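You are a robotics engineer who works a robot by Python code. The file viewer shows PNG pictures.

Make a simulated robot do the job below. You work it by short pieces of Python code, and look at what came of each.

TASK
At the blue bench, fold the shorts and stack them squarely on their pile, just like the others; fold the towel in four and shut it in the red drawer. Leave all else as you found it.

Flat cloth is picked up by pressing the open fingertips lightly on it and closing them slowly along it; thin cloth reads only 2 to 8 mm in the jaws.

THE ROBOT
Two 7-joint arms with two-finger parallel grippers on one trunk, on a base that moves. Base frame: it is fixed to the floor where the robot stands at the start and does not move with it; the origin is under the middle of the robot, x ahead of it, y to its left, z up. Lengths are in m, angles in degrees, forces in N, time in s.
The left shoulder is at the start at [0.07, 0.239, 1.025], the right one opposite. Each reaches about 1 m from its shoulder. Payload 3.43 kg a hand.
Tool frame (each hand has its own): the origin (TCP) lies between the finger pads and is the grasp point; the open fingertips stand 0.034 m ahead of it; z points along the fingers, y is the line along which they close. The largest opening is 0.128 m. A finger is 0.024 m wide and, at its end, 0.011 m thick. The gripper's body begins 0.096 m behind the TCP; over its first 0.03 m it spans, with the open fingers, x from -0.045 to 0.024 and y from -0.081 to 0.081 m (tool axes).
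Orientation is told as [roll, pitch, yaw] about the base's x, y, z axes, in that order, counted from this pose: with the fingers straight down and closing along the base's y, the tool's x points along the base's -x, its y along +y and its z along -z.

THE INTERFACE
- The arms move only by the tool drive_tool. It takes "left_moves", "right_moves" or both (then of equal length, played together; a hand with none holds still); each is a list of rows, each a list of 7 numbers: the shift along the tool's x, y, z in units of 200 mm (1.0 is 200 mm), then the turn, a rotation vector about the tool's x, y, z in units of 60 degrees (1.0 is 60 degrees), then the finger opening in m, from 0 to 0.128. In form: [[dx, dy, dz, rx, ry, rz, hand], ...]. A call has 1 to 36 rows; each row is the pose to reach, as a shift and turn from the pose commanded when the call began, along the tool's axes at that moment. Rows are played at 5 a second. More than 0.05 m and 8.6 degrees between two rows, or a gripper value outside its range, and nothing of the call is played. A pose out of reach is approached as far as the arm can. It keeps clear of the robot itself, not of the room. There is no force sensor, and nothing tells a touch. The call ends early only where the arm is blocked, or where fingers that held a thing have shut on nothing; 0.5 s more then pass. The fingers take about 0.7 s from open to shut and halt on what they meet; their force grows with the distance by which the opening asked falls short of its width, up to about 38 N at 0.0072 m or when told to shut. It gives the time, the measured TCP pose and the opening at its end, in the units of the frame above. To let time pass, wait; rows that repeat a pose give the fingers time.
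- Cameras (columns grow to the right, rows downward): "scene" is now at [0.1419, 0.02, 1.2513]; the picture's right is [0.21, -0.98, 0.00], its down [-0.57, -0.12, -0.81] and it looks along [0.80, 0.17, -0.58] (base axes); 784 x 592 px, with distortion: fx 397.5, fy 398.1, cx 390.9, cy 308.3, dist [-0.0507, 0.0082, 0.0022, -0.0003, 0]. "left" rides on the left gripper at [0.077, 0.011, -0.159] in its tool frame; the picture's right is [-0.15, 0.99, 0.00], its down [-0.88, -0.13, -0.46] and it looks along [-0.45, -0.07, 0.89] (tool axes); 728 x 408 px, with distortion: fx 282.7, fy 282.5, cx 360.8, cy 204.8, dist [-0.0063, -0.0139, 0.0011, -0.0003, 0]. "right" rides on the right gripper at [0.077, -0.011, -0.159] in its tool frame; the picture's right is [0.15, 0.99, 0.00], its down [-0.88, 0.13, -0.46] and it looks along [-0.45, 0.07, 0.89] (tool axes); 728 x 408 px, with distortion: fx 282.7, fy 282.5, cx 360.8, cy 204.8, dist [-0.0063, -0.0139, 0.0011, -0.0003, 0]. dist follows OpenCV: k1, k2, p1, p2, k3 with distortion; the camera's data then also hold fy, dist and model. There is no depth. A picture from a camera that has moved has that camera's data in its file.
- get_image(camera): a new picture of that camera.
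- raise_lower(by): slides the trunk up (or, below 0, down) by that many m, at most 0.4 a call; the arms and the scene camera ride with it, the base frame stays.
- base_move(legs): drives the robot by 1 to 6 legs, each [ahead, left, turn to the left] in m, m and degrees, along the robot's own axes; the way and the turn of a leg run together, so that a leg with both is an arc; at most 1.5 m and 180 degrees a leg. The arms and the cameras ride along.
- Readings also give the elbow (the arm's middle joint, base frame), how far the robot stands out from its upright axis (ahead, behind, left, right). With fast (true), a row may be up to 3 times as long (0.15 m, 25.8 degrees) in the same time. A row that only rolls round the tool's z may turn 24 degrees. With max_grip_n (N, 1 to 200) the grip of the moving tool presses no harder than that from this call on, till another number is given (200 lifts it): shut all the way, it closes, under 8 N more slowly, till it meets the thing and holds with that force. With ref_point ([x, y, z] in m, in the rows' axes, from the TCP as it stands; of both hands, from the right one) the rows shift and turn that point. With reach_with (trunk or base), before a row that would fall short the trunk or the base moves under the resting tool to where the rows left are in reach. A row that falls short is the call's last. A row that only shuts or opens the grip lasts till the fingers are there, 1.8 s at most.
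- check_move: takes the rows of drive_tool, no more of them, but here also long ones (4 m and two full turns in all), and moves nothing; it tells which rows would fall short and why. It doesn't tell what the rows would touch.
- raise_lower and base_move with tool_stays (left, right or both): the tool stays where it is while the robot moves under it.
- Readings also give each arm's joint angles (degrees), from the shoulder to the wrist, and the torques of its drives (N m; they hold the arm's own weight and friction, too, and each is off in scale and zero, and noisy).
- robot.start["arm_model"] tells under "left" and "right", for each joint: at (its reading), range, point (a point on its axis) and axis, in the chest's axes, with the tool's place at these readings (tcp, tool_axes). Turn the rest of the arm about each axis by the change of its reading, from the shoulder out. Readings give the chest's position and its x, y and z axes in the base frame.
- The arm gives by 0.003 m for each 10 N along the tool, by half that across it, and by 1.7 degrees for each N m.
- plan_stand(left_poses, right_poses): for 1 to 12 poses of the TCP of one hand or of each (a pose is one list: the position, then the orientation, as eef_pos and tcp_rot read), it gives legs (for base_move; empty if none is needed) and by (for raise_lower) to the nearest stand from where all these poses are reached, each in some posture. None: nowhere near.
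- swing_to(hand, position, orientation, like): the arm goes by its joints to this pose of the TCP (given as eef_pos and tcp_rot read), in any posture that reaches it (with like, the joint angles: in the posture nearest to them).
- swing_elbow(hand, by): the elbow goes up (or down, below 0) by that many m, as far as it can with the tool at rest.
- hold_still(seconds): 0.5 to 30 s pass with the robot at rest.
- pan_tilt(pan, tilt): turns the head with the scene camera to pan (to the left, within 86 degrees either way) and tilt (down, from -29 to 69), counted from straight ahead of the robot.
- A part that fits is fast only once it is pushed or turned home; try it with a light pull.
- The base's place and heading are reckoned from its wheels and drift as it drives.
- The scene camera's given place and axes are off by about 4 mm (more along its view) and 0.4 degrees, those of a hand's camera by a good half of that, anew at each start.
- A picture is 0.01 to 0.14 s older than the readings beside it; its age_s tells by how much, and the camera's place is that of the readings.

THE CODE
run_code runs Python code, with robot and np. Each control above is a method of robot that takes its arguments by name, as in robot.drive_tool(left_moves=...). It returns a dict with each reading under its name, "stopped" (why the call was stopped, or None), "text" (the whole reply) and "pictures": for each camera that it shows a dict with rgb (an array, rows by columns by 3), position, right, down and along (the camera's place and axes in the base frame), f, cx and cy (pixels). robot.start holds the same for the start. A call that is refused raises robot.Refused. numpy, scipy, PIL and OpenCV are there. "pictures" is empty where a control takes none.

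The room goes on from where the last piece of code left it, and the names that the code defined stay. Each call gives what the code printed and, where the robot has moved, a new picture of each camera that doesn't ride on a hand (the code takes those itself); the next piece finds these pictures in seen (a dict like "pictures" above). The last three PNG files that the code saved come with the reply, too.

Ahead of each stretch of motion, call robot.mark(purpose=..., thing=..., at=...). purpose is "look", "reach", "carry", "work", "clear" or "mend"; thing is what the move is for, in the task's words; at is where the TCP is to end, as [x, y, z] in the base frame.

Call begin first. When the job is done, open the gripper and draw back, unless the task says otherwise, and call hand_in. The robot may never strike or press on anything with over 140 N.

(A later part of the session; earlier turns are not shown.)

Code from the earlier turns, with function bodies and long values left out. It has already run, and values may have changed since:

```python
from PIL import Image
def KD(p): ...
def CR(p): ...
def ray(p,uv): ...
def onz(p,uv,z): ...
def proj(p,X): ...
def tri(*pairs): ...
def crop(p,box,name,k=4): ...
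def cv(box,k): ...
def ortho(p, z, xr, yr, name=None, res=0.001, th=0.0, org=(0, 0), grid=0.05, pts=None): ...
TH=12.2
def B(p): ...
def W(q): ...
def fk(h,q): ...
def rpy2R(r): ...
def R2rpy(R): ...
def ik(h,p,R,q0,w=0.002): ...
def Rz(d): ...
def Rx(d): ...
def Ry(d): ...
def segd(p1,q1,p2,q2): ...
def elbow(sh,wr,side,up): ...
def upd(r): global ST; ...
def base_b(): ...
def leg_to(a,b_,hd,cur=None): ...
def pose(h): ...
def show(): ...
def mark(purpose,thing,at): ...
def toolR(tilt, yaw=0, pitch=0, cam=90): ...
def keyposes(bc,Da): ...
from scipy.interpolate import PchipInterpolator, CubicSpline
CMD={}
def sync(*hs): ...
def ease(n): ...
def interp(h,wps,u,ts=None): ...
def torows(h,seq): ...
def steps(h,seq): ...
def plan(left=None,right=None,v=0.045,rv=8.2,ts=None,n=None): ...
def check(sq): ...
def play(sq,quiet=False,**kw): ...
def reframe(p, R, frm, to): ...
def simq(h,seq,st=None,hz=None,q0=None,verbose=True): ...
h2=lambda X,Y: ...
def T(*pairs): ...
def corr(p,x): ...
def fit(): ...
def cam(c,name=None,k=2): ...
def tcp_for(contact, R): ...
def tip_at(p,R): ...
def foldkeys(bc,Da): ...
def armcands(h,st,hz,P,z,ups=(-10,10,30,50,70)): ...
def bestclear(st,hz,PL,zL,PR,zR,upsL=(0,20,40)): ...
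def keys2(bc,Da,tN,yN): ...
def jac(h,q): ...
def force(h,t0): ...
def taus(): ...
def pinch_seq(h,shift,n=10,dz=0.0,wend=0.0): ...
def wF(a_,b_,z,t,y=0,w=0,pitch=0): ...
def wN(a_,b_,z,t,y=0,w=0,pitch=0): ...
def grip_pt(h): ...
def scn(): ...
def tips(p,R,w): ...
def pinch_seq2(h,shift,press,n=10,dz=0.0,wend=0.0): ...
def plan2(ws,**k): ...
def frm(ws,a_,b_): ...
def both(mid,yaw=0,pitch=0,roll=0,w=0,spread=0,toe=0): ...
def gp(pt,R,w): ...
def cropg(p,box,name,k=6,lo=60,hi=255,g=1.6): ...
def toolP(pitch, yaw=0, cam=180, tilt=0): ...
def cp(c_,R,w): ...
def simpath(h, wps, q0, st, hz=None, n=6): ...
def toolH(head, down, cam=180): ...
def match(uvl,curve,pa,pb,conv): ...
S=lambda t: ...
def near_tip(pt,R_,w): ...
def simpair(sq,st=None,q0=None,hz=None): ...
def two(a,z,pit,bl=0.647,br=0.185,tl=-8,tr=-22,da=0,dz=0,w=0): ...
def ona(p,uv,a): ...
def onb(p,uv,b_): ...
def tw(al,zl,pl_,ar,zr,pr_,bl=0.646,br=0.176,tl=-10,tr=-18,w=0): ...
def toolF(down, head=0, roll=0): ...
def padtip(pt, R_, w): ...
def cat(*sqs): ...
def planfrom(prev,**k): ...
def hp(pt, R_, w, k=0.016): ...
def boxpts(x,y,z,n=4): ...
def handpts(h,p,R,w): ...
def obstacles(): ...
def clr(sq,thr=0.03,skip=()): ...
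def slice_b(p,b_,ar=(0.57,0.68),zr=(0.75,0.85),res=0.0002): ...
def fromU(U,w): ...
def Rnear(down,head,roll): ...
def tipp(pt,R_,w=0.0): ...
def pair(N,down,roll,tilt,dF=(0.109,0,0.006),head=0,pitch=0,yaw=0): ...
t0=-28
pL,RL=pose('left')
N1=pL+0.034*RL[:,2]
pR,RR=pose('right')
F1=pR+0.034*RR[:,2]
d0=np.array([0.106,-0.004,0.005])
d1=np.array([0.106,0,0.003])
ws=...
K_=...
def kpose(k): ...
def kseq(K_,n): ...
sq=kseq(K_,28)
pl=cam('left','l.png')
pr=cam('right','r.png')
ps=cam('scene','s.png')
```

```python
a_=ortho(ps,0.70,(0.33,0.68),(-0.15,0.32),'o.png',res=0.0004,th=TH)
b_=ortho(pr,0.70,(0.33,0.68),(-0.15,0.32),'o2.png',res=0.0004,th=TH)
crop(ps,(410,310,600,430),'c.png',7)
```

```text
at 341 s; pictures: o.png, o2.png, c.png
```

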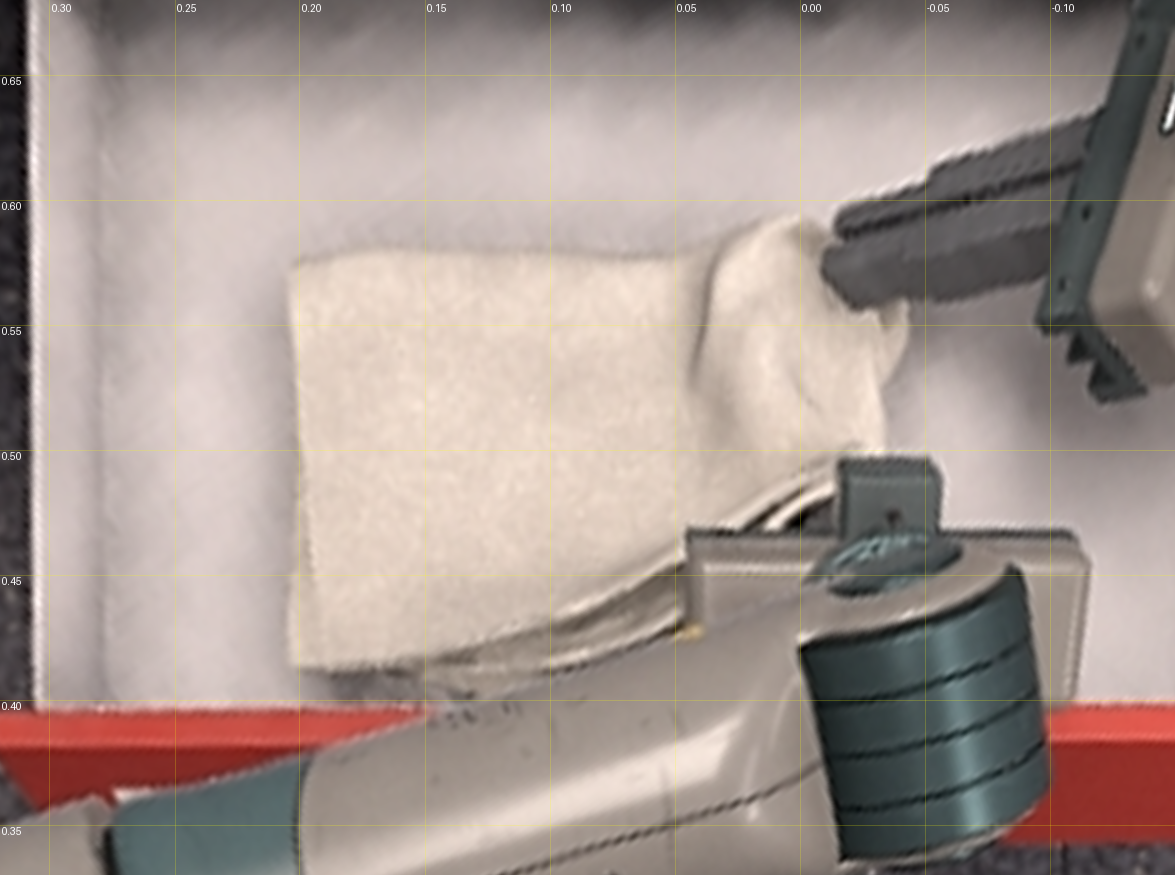

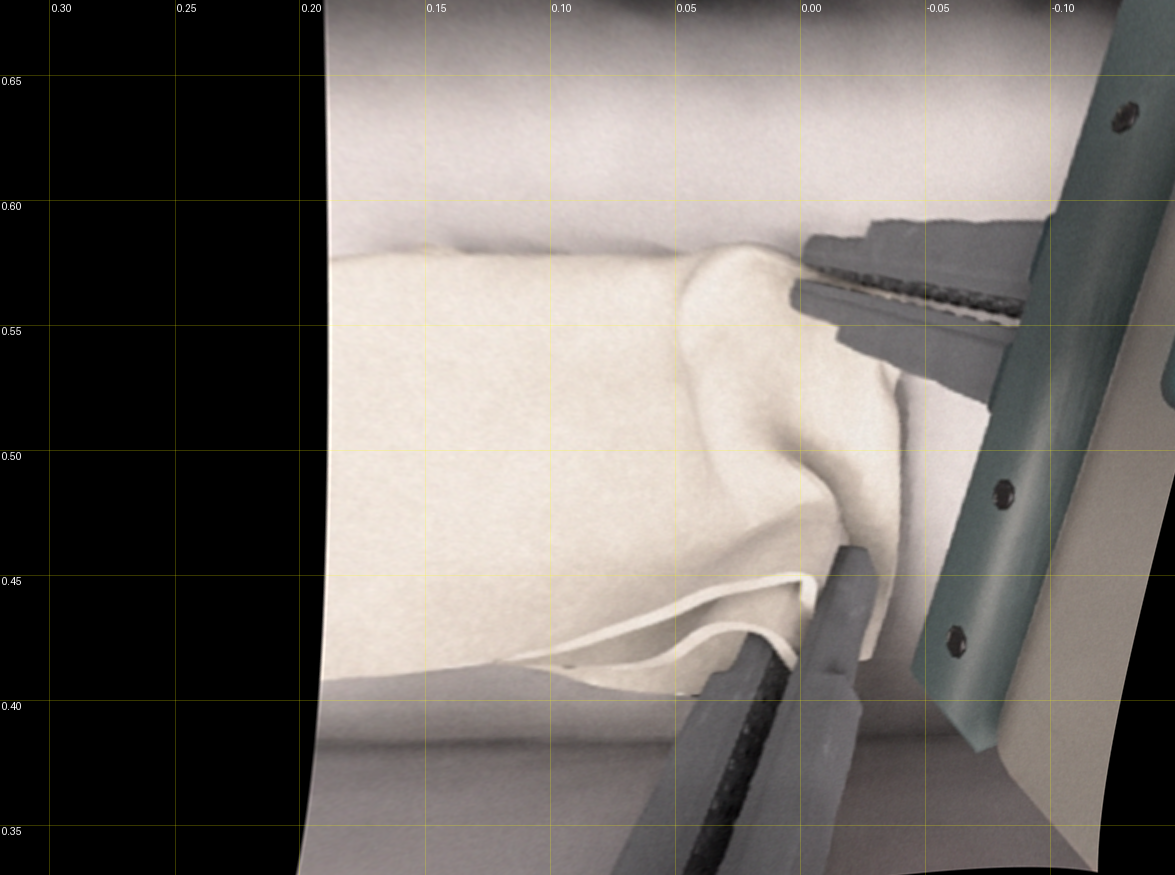

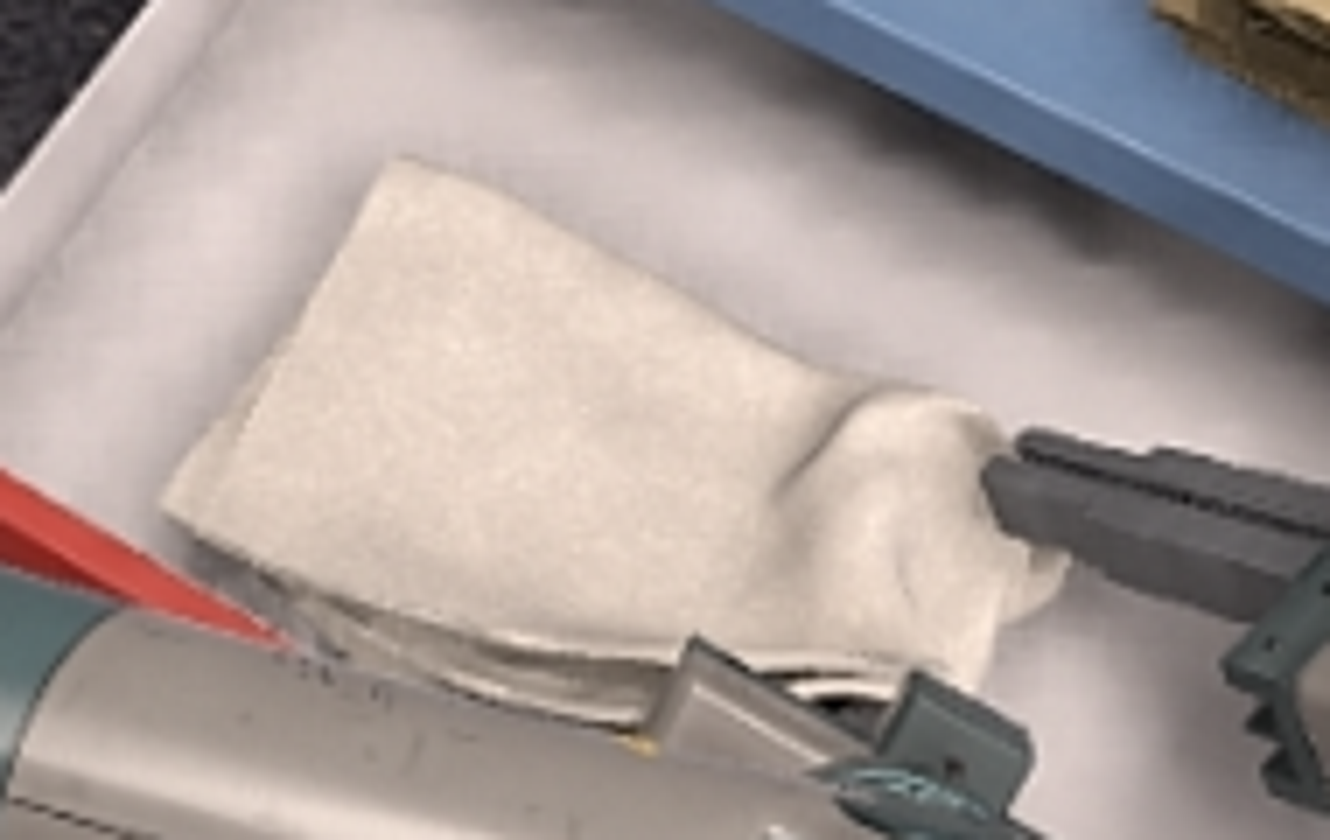

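```python
k1=K_[-1].copy();k2=k1.copy();k2[1]-=0.026;k2[2]=0.713;k2[9]=0.108;k2[10]=-0.002
sq=kseq(np.array([k1,k2]),4);clr(sq,0.04)
mark('carry','towel',sq['left'][-1][0])
r=play(sq)
pr=cam('right','r.png');ps=cam('scene');crop(ps,(410,310,600,430),'c.png',7)
a_=ortho(ps,0.70,(0.33,0.68),(-0.15,0.32),'o.png',res=0.0004,th=TH)
```

```text
left {('f+', 'panel'): (0.0206, 3), ('f+', 'floor'): (0.0186, 3), ('f-', 'panel'): (0.0206, 3), ('f-', 'floor'): (0.0186, 3), ('body', 'panel'): (0.0307, 3)}
right {('f+', 'floor'): (0.0203, 3), ('f-', 'floor'): (0.0196, 3), ('body', 'rwall'): (0.0143, 3), ('body', 'bench'): (0.0253, 3)}
hand-hand 0.037 0
t 342.2 stopped None base [-0.0846  0.006  12.4   ] chest z 1.2839
left [ 0.4364 -0.0424  0.7399] rpy [ -0.2 -38.2   0. ] w 0.0064 elbow [0.178 0.279 0.932] 
   q [34.3, 0.3, -85.1, 91.5, -2.7, -83.1, 75.3] tau [15.05, -9.61, 5.42, 7.26, -0.21, 0.17, -0.11]
right [ 0.5554 -0.0674  0.7379] rpy [   3.9   46.8 -105.2] w 0.0041 elbow [ 0.342 -0.453  1.105] 
   q [55.1, 49.0, -99.6, 88.9, -86.6, 9.8, -37.8] tau [19.72, 11.37, 9.76, 3.2, 0.26, -1.37, 0.1]
err left [ 0.0003 -0.0014  0.0001]
err right [-0.0008 -0.0011 -0.0013]
at 342 s; pictures: scene, r.png, c.png, o.png
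```

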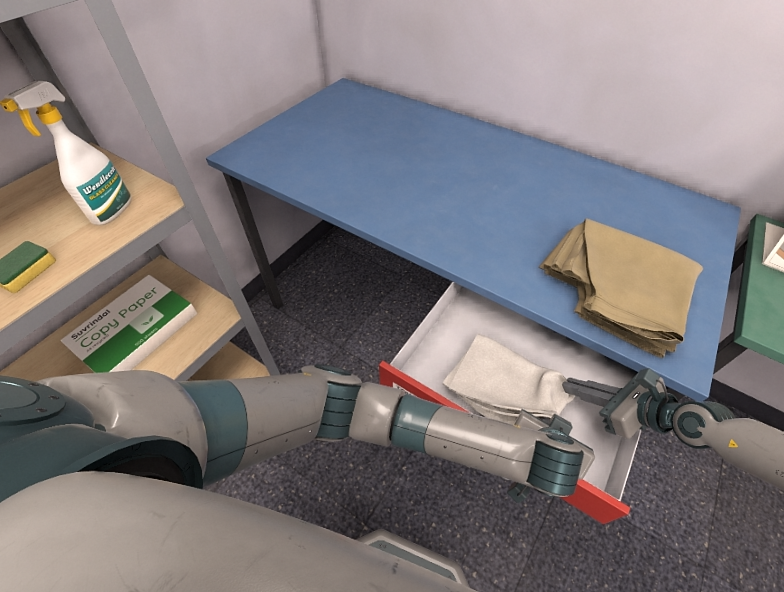

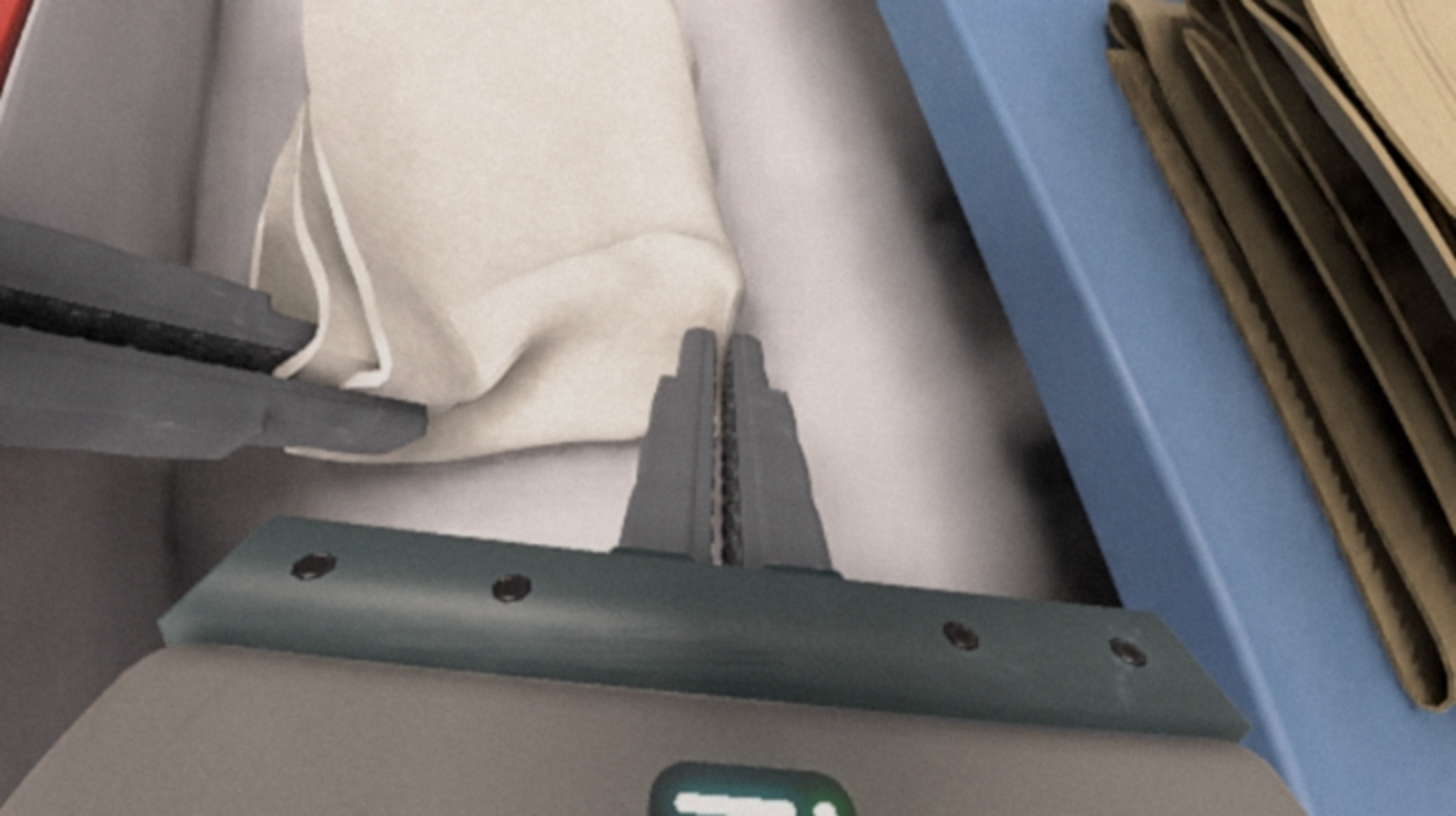

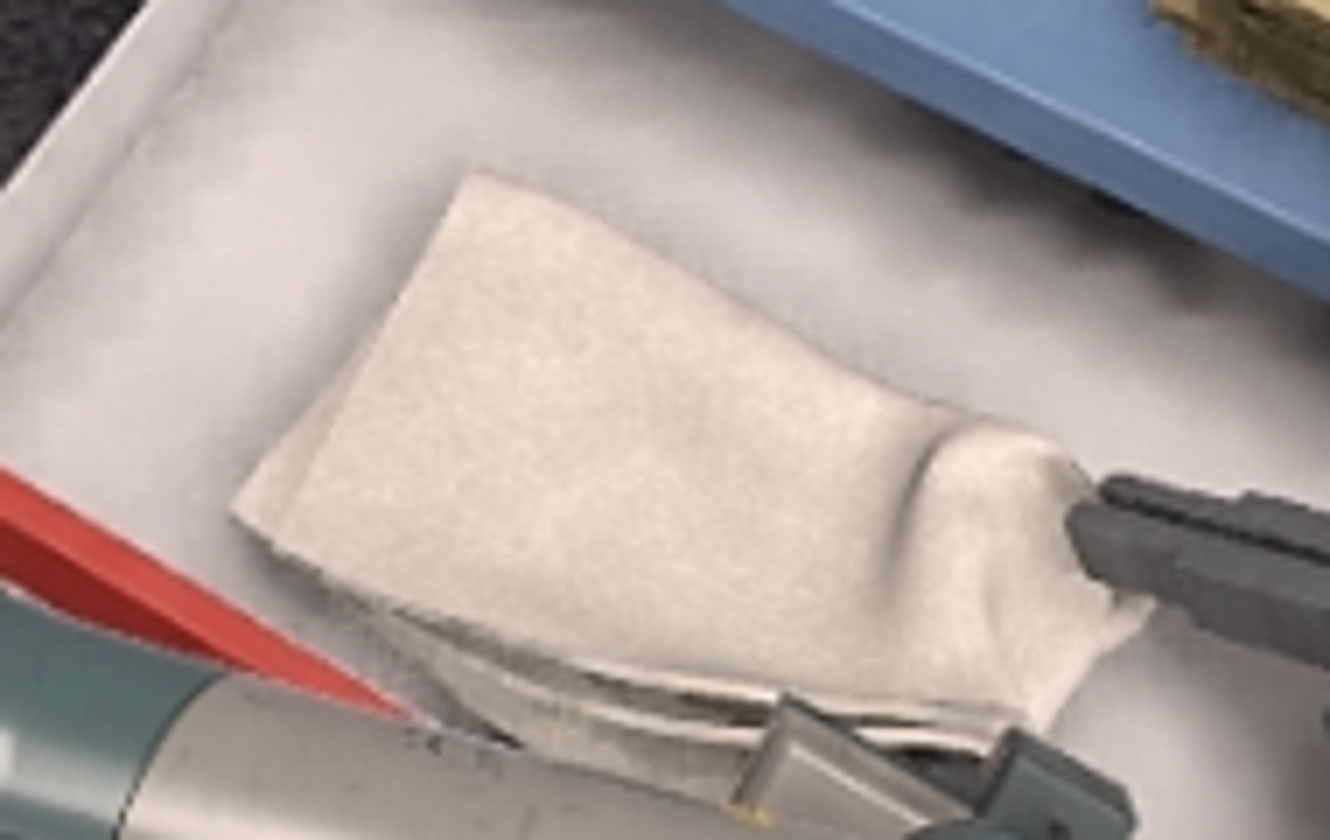

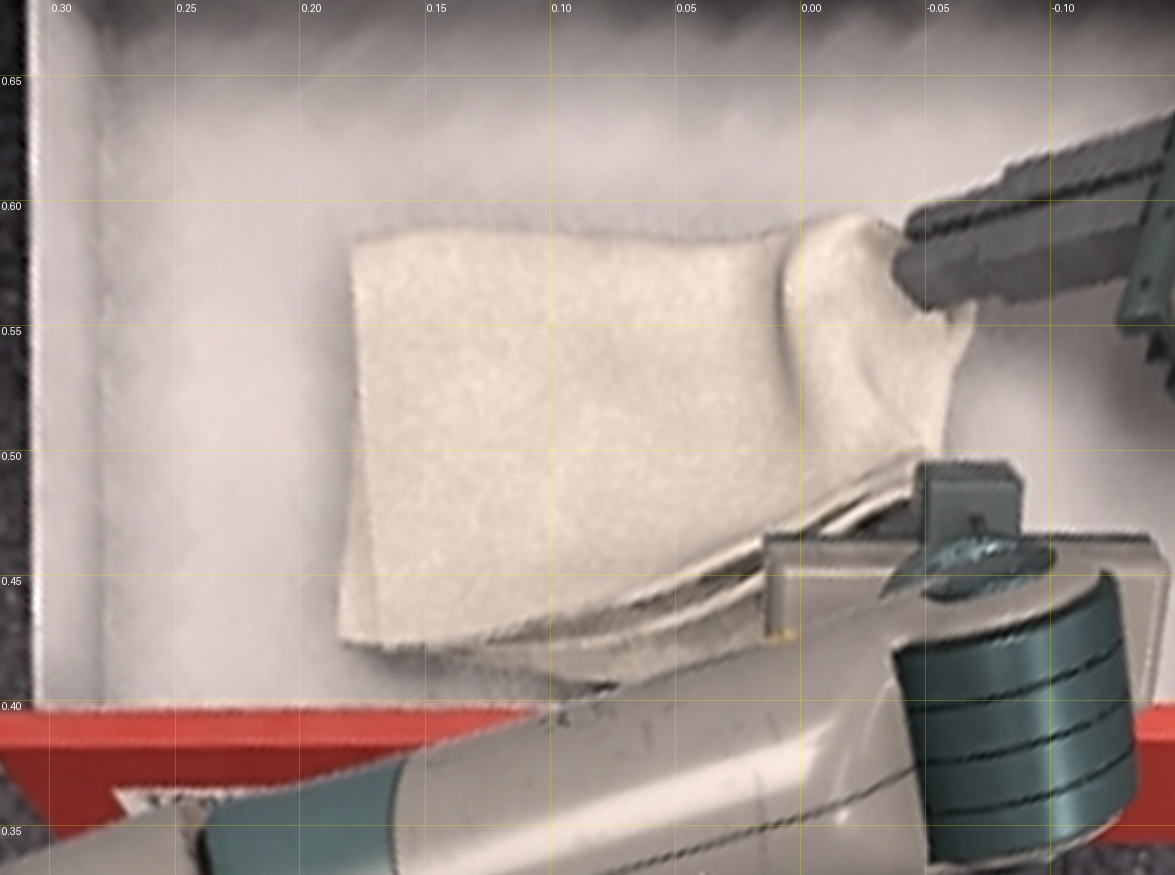

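```python
pl0,Rl0,_=CMD['left'];pr0,Rr0,_=CMD['right']
zl=Rl0[:,2];zr=Rr0[:,2]
Ls=[[pl0+[0,-0.006,0],Rl0,0.024]]*2
for s in (0.008,0.02,0.035,0.05,0.066,0.082,0.098,0.112,0.124,0.132,0.136,0.137,0.137,0.137):
    Ls.append([pl0+[0,-0.006,0]-zl*s,Rl0,0.024])
Rs=[[pr0,Rr0,0.0]]*6+[[pr0,Rr0,0.018],[pr0,Rr0,0.03]]
sv=dict(CMD);CMD['right']=[pr0,Rr0,0.03]
up=plan(right=[(pr0-zr*0.035+[0,0,0.012],Rr0,0.03),(np.array([0.535,-0.085,0.885]),toolR(-40,-8,3,cam=-90),0.05)],n=8)['right'];CMD.update(sv)
sq={'left':Ls,'right':Rs+up};print(len(Ls),len(sq['right']),[steps(h,sq[h]) for h in sq]);clr(sq,0.03);check(sq)
```

```text
16 16 [(np.float64(0.016000000000000052), np.float64(0.0)), (np.float64(0.026634242968563614), np.float64(2.716245687615948))]
left {('f+', 'panel'): (0.0206, 1), ('f+', 'floor'): (0.0186, 0), ('f-', 'panel'): (0.0206, 1), ('f-', 'floor'): (0.0186, 0)}
right {('f+', 'floor'): (0.0203, 0), ('f-', 'floor'): (0.019, 7), ('body', 'rwall'): (0.0143, 7), ('body', 'bench'): (0.0253, 0)}
hand-hand 0.04 0
16 rows: every row is in reach
at 342 s; pictures: scene
```

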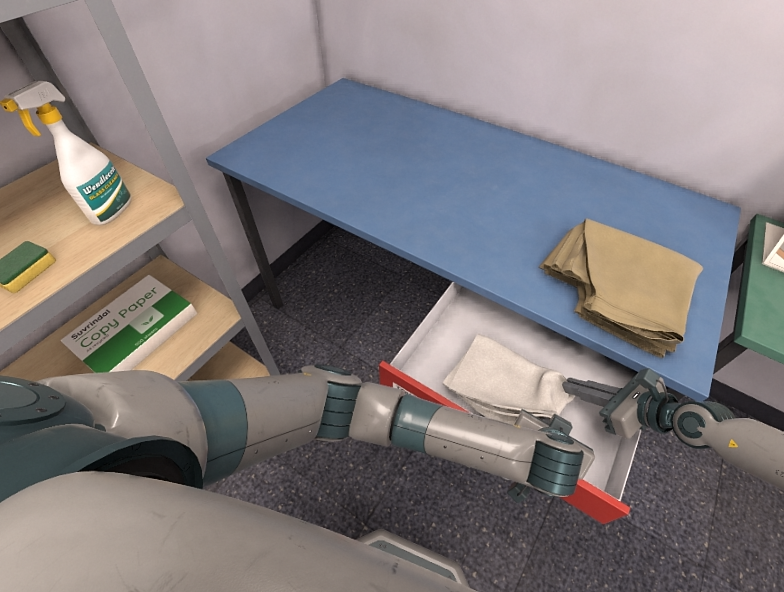

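```python
mark('clear','towel',Ls[-1][0])
Ls1=[[pl0+[0,-0.006,0],Rl0,0.024]]*2+[[pl0+[0,-0.006,0]-zl*s,Rl0,0.024] for s in (0.008,0.02,0.034,0.047,0.055)]
r=play({'left':Ls1})
pr=cam('right','r.png');ps=cam('scene');crop(ps,(410,310,600,430),'c.png',7)
```

```text
t 345.0 stopped None base [-0.0846  0.006  12.4   ] chest z 1.2844
left [ 0.4028 -0.0465  0.7828] rpy [  0.4 -37.9  -0.3] w 0.0246 elbow [0.177 0.281 0.932] 
   q [34.3, 0.5, -85.5, 100.9, -2.5, -92.8, 75.0] tau [15.9, -8.24, 6.24, 7.75, -0.55, 0.36, 0.01]
right [ 0.5561 -0.0679  0.7379] rpy [   4.1   46.9 -105.1] w 0.0041 elbow [ 0.342 -0.453  1.105] 
   q [55.0, 48.9, -99.5, 88.7, -86.6, 9.6, -37.9] tau [18.74, 10.4, 8.73, 4.22, 0.28, -1.05, 0.17]
err left [ 0.0006  0.0005 -0.0003]
at 345 s; pictures: scene, r.png, c.png
```

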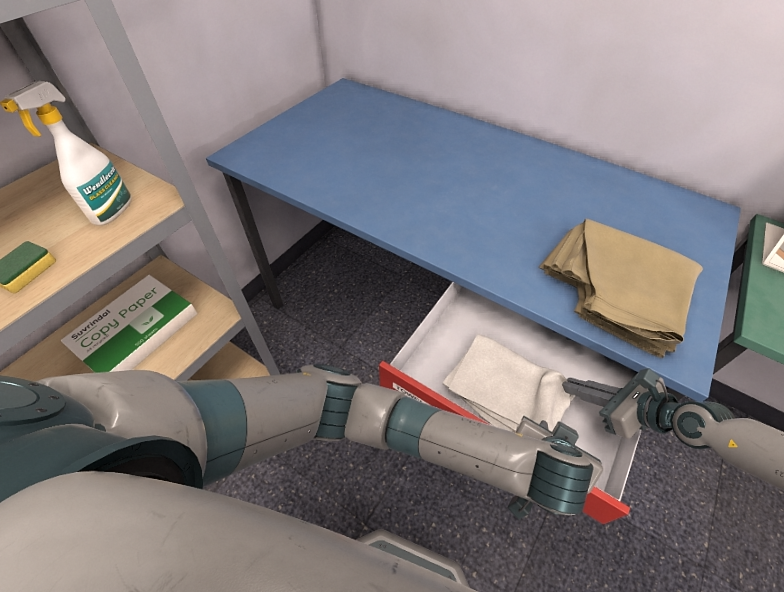

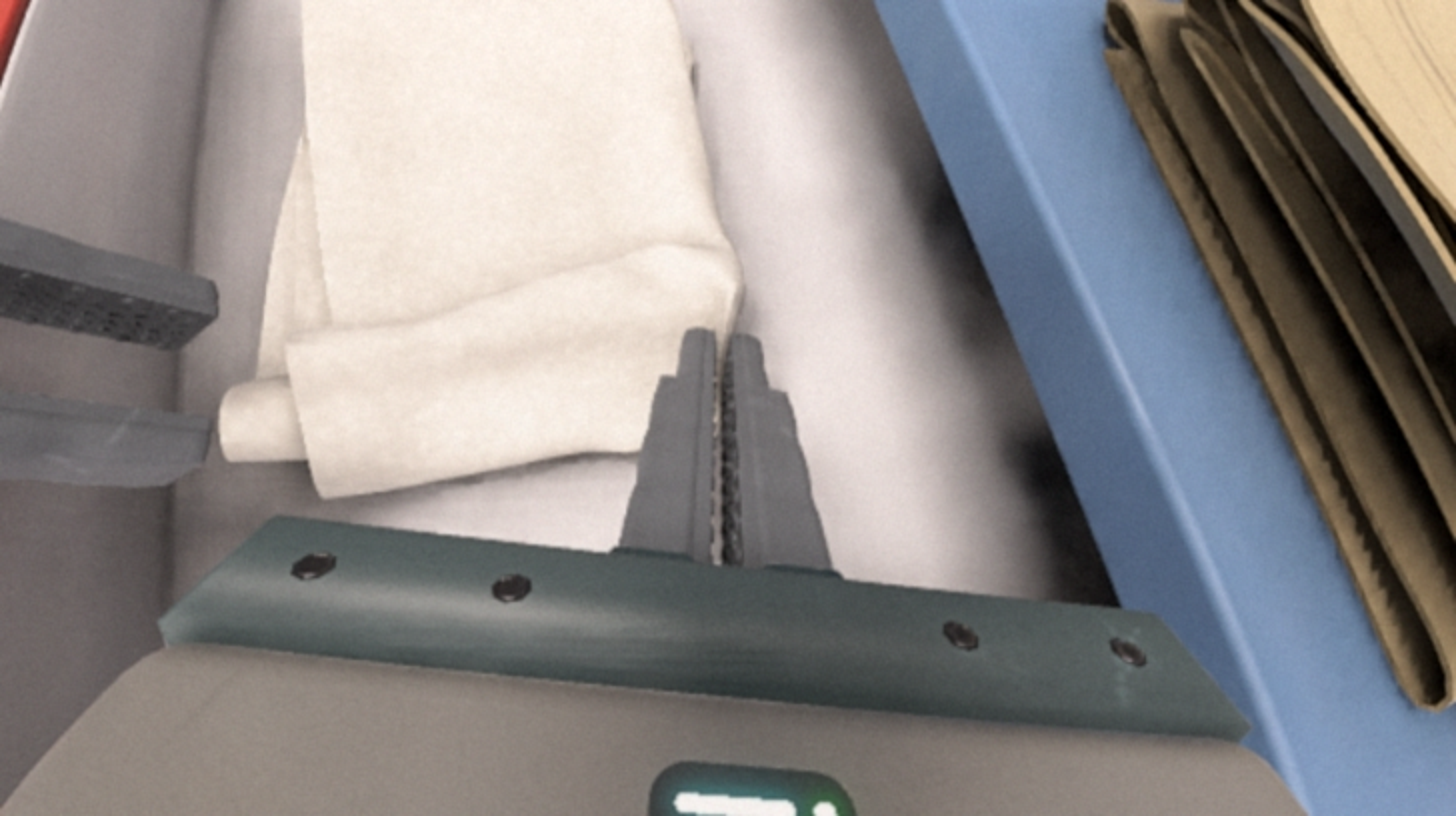

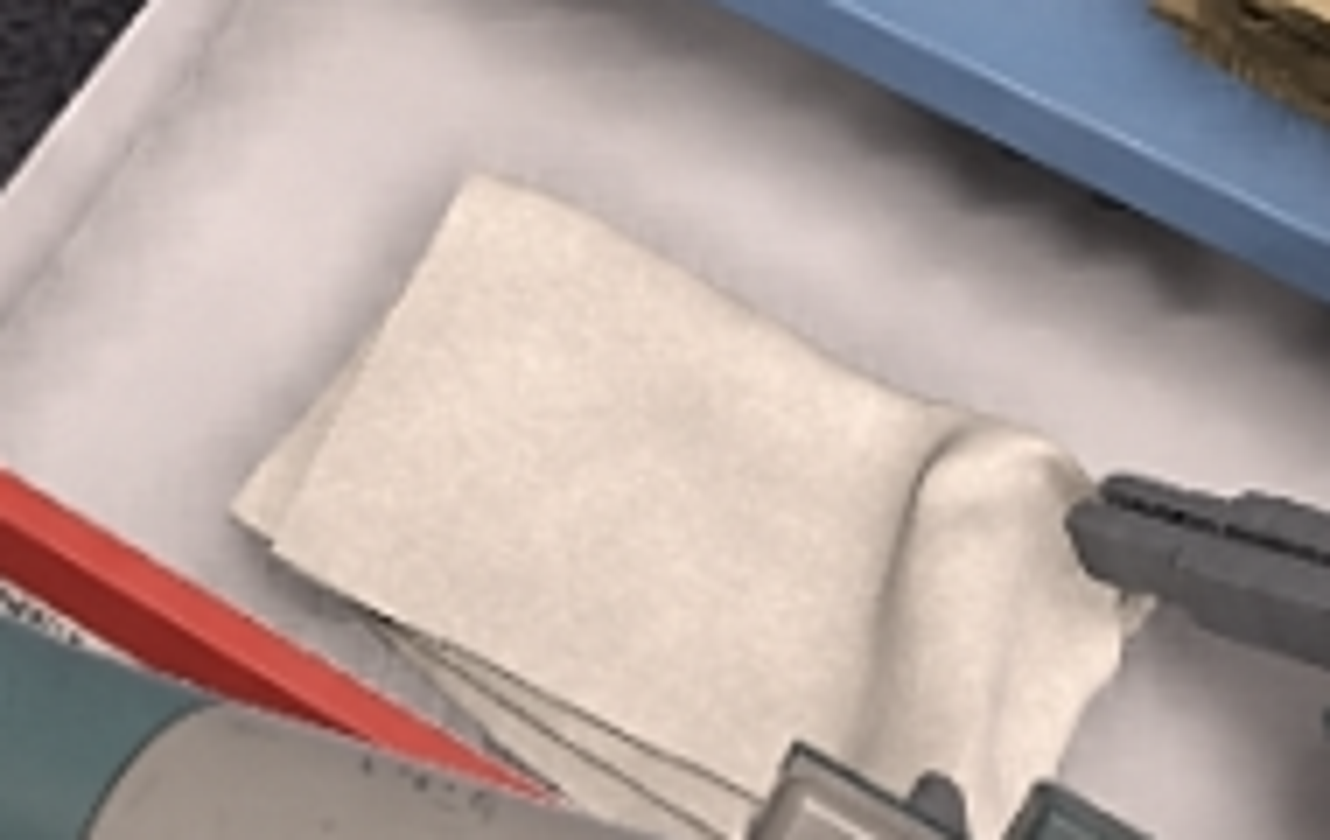

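```python
s0={'right':[[pr0,Rr0,0.018],[pr0,Rr0,0.03]],'left':[list(CMD['left'])]*2}
s1=planfrom(s0,right=[(pr0-zr*0.035+[0,0,0.012],Rr0,0.03),(np.array([0.525,-0.075,0.875]),toolR(-42,-6,3,cam=-90),0.06)],left=[(pl0+[0,-0.006,0]-zl*0.11,Rl0,0.024),(np.array([0.30,-0.01,0.85]),toolF(45,0,90),0.01)],v=0.028)
sq=cat(s0,s1);clr(sq,0.02);check(sq)
mark('clear','towel',sq['right'][-1][0])
r=play(sq)
pl=cam('left');pr=cam('right','r.png');ps=cam('scene');crop(ps,(410,310,600,430),'c.png',7)
a_=ortho(pr,0.70,(0.33,0.68),(-0.15,0.32),'o.png',res=0.0004,th=TH)
```

```text
right {('f-', 'floor'): (0.019, 1), ('body', 'rwall'): (0.0143, 1)}
left {}
hand-hand 0.055 0
10 rows: every row is in reach
t 349.0 stopped None base [-0.0846  0.006  12.4   ] chest z 1.2846
left [ 0.3002 -0.01    0.8501] rpy [  0.5 -44.9  -0.4] w 0.0106 elbow [0.145 0.312 0.916] 
   q [31.1, 5.5, -93.7, 123.9, -15.0, -109.8, 77.4] tau [12.87, -6.91, 5.07, 7.56, -0.75, 0.14, -0.12]
right [ 0.5253 -0.0747  0.8739] rpy [  4.   42.3 -93.5] w 0.061 elbow [ 0.34  -0.498  1.188] 
   q [68.8, 57.8, -99.0, 106.1, -87.8, 28.1, -35.2] tau [18.92, 7.86, 10.2, 4.8, 0.44, -0.93, 0.15]
err right [ 0.0003  0.0003 -0.0011]
err left [0.0002 0.     0.0001]
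at 349 s; pictures: scene, r.png, c.png, o.png
```

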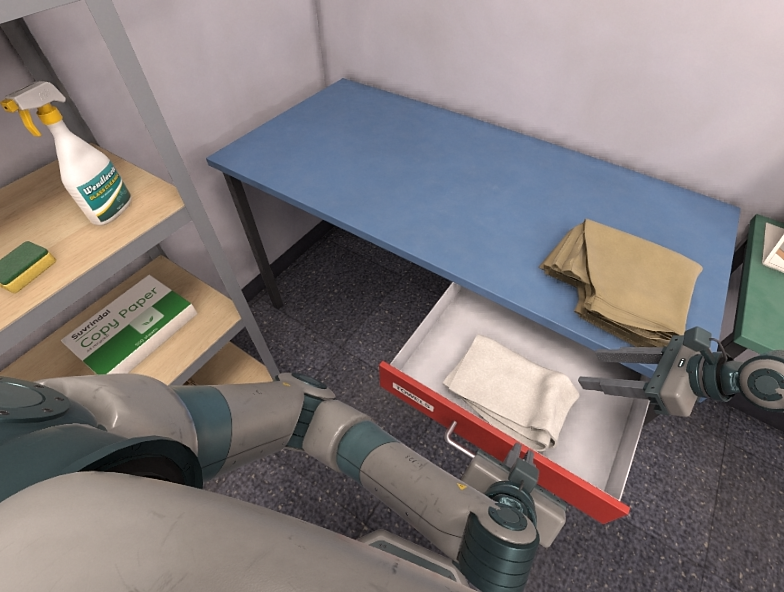

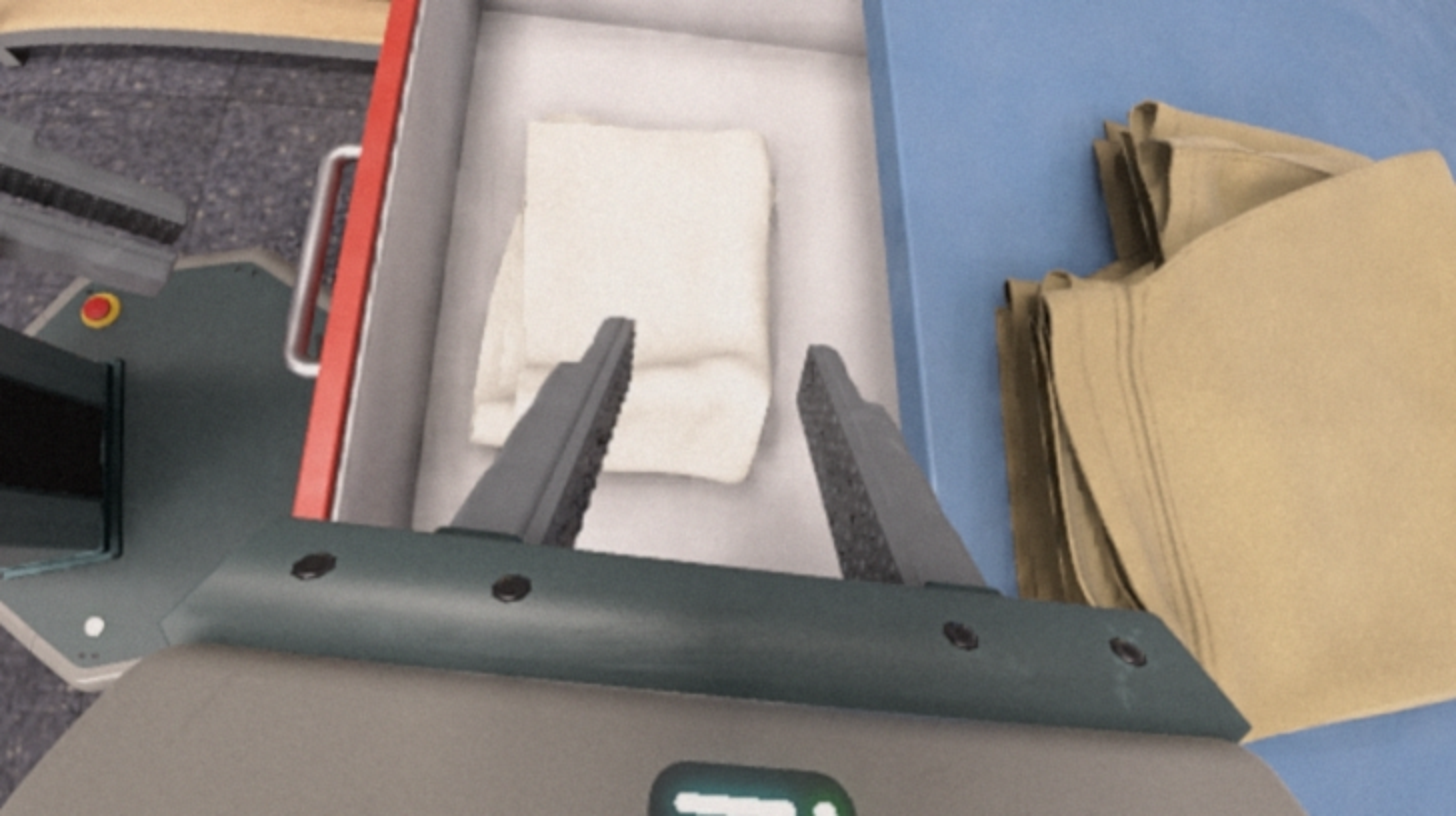

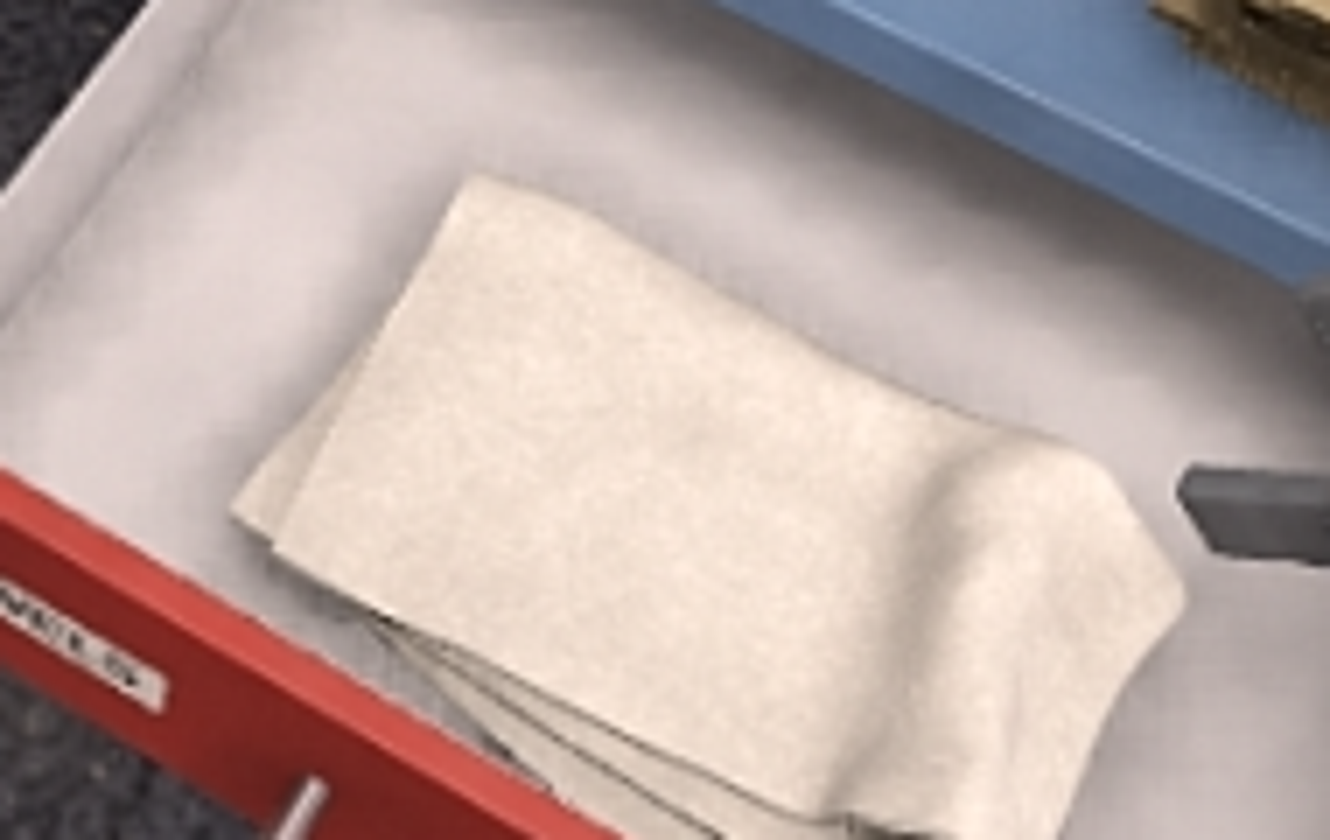

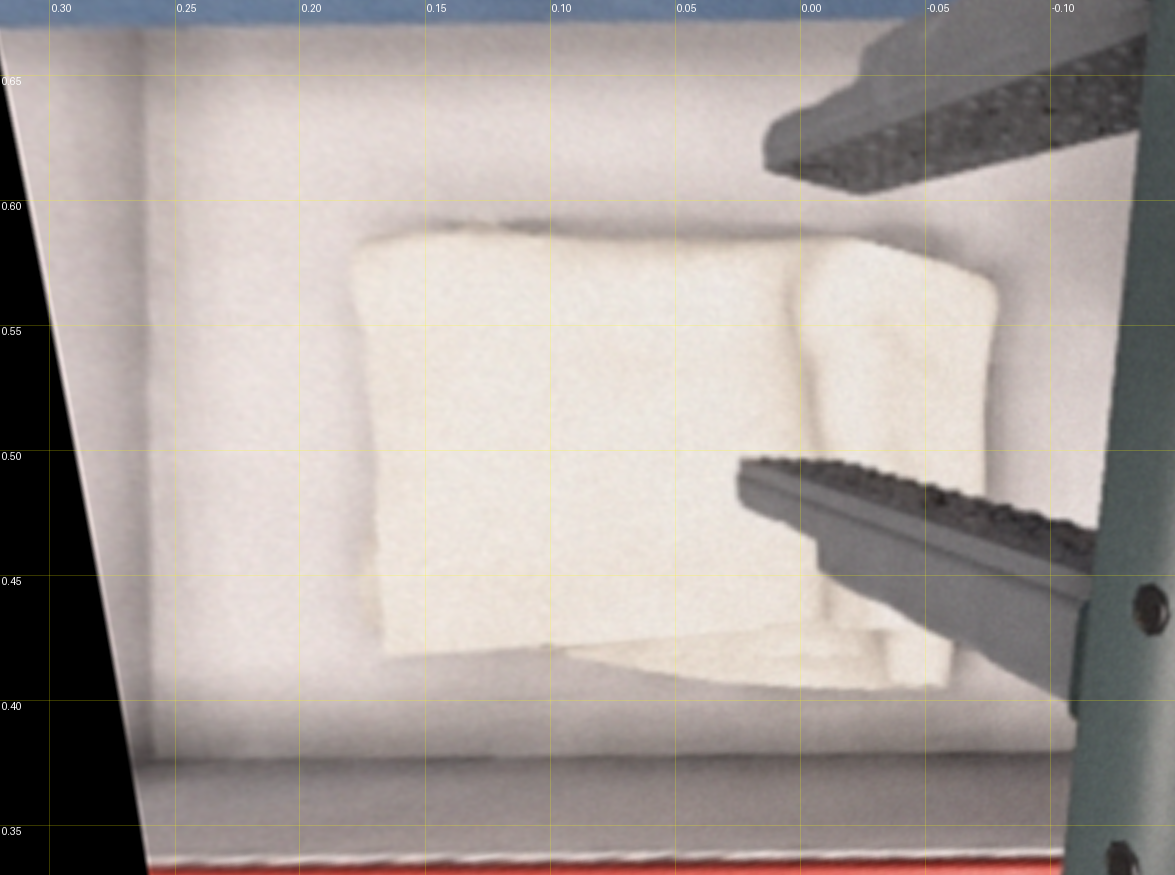

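```python
def enh(p,box,name,k,lo=150,hi=255):
    im=p['rgb'][box[1]:box[3],box[0]:box[2]].astype(float);im=np.clip((im-lo)/(hi-lo),0,1)*255
    Image.fromarray(im.astype(np.uint8)).resize(((box[2]-box[0])*k,(box[3]-box[1])*k),Image.BICUBIC).save(name)
enh(pr,(220,40,410,260),'a.png',5,150,250)
enh(ps,(430,325,600,465),'b.png',8,110,245)
Image.fromarray(pl['rgb']).resize((1456,816),Image.BICUBIC).save('l.png')
```

```text
at 349 s; pictures: a.png, b.png, l.png
```

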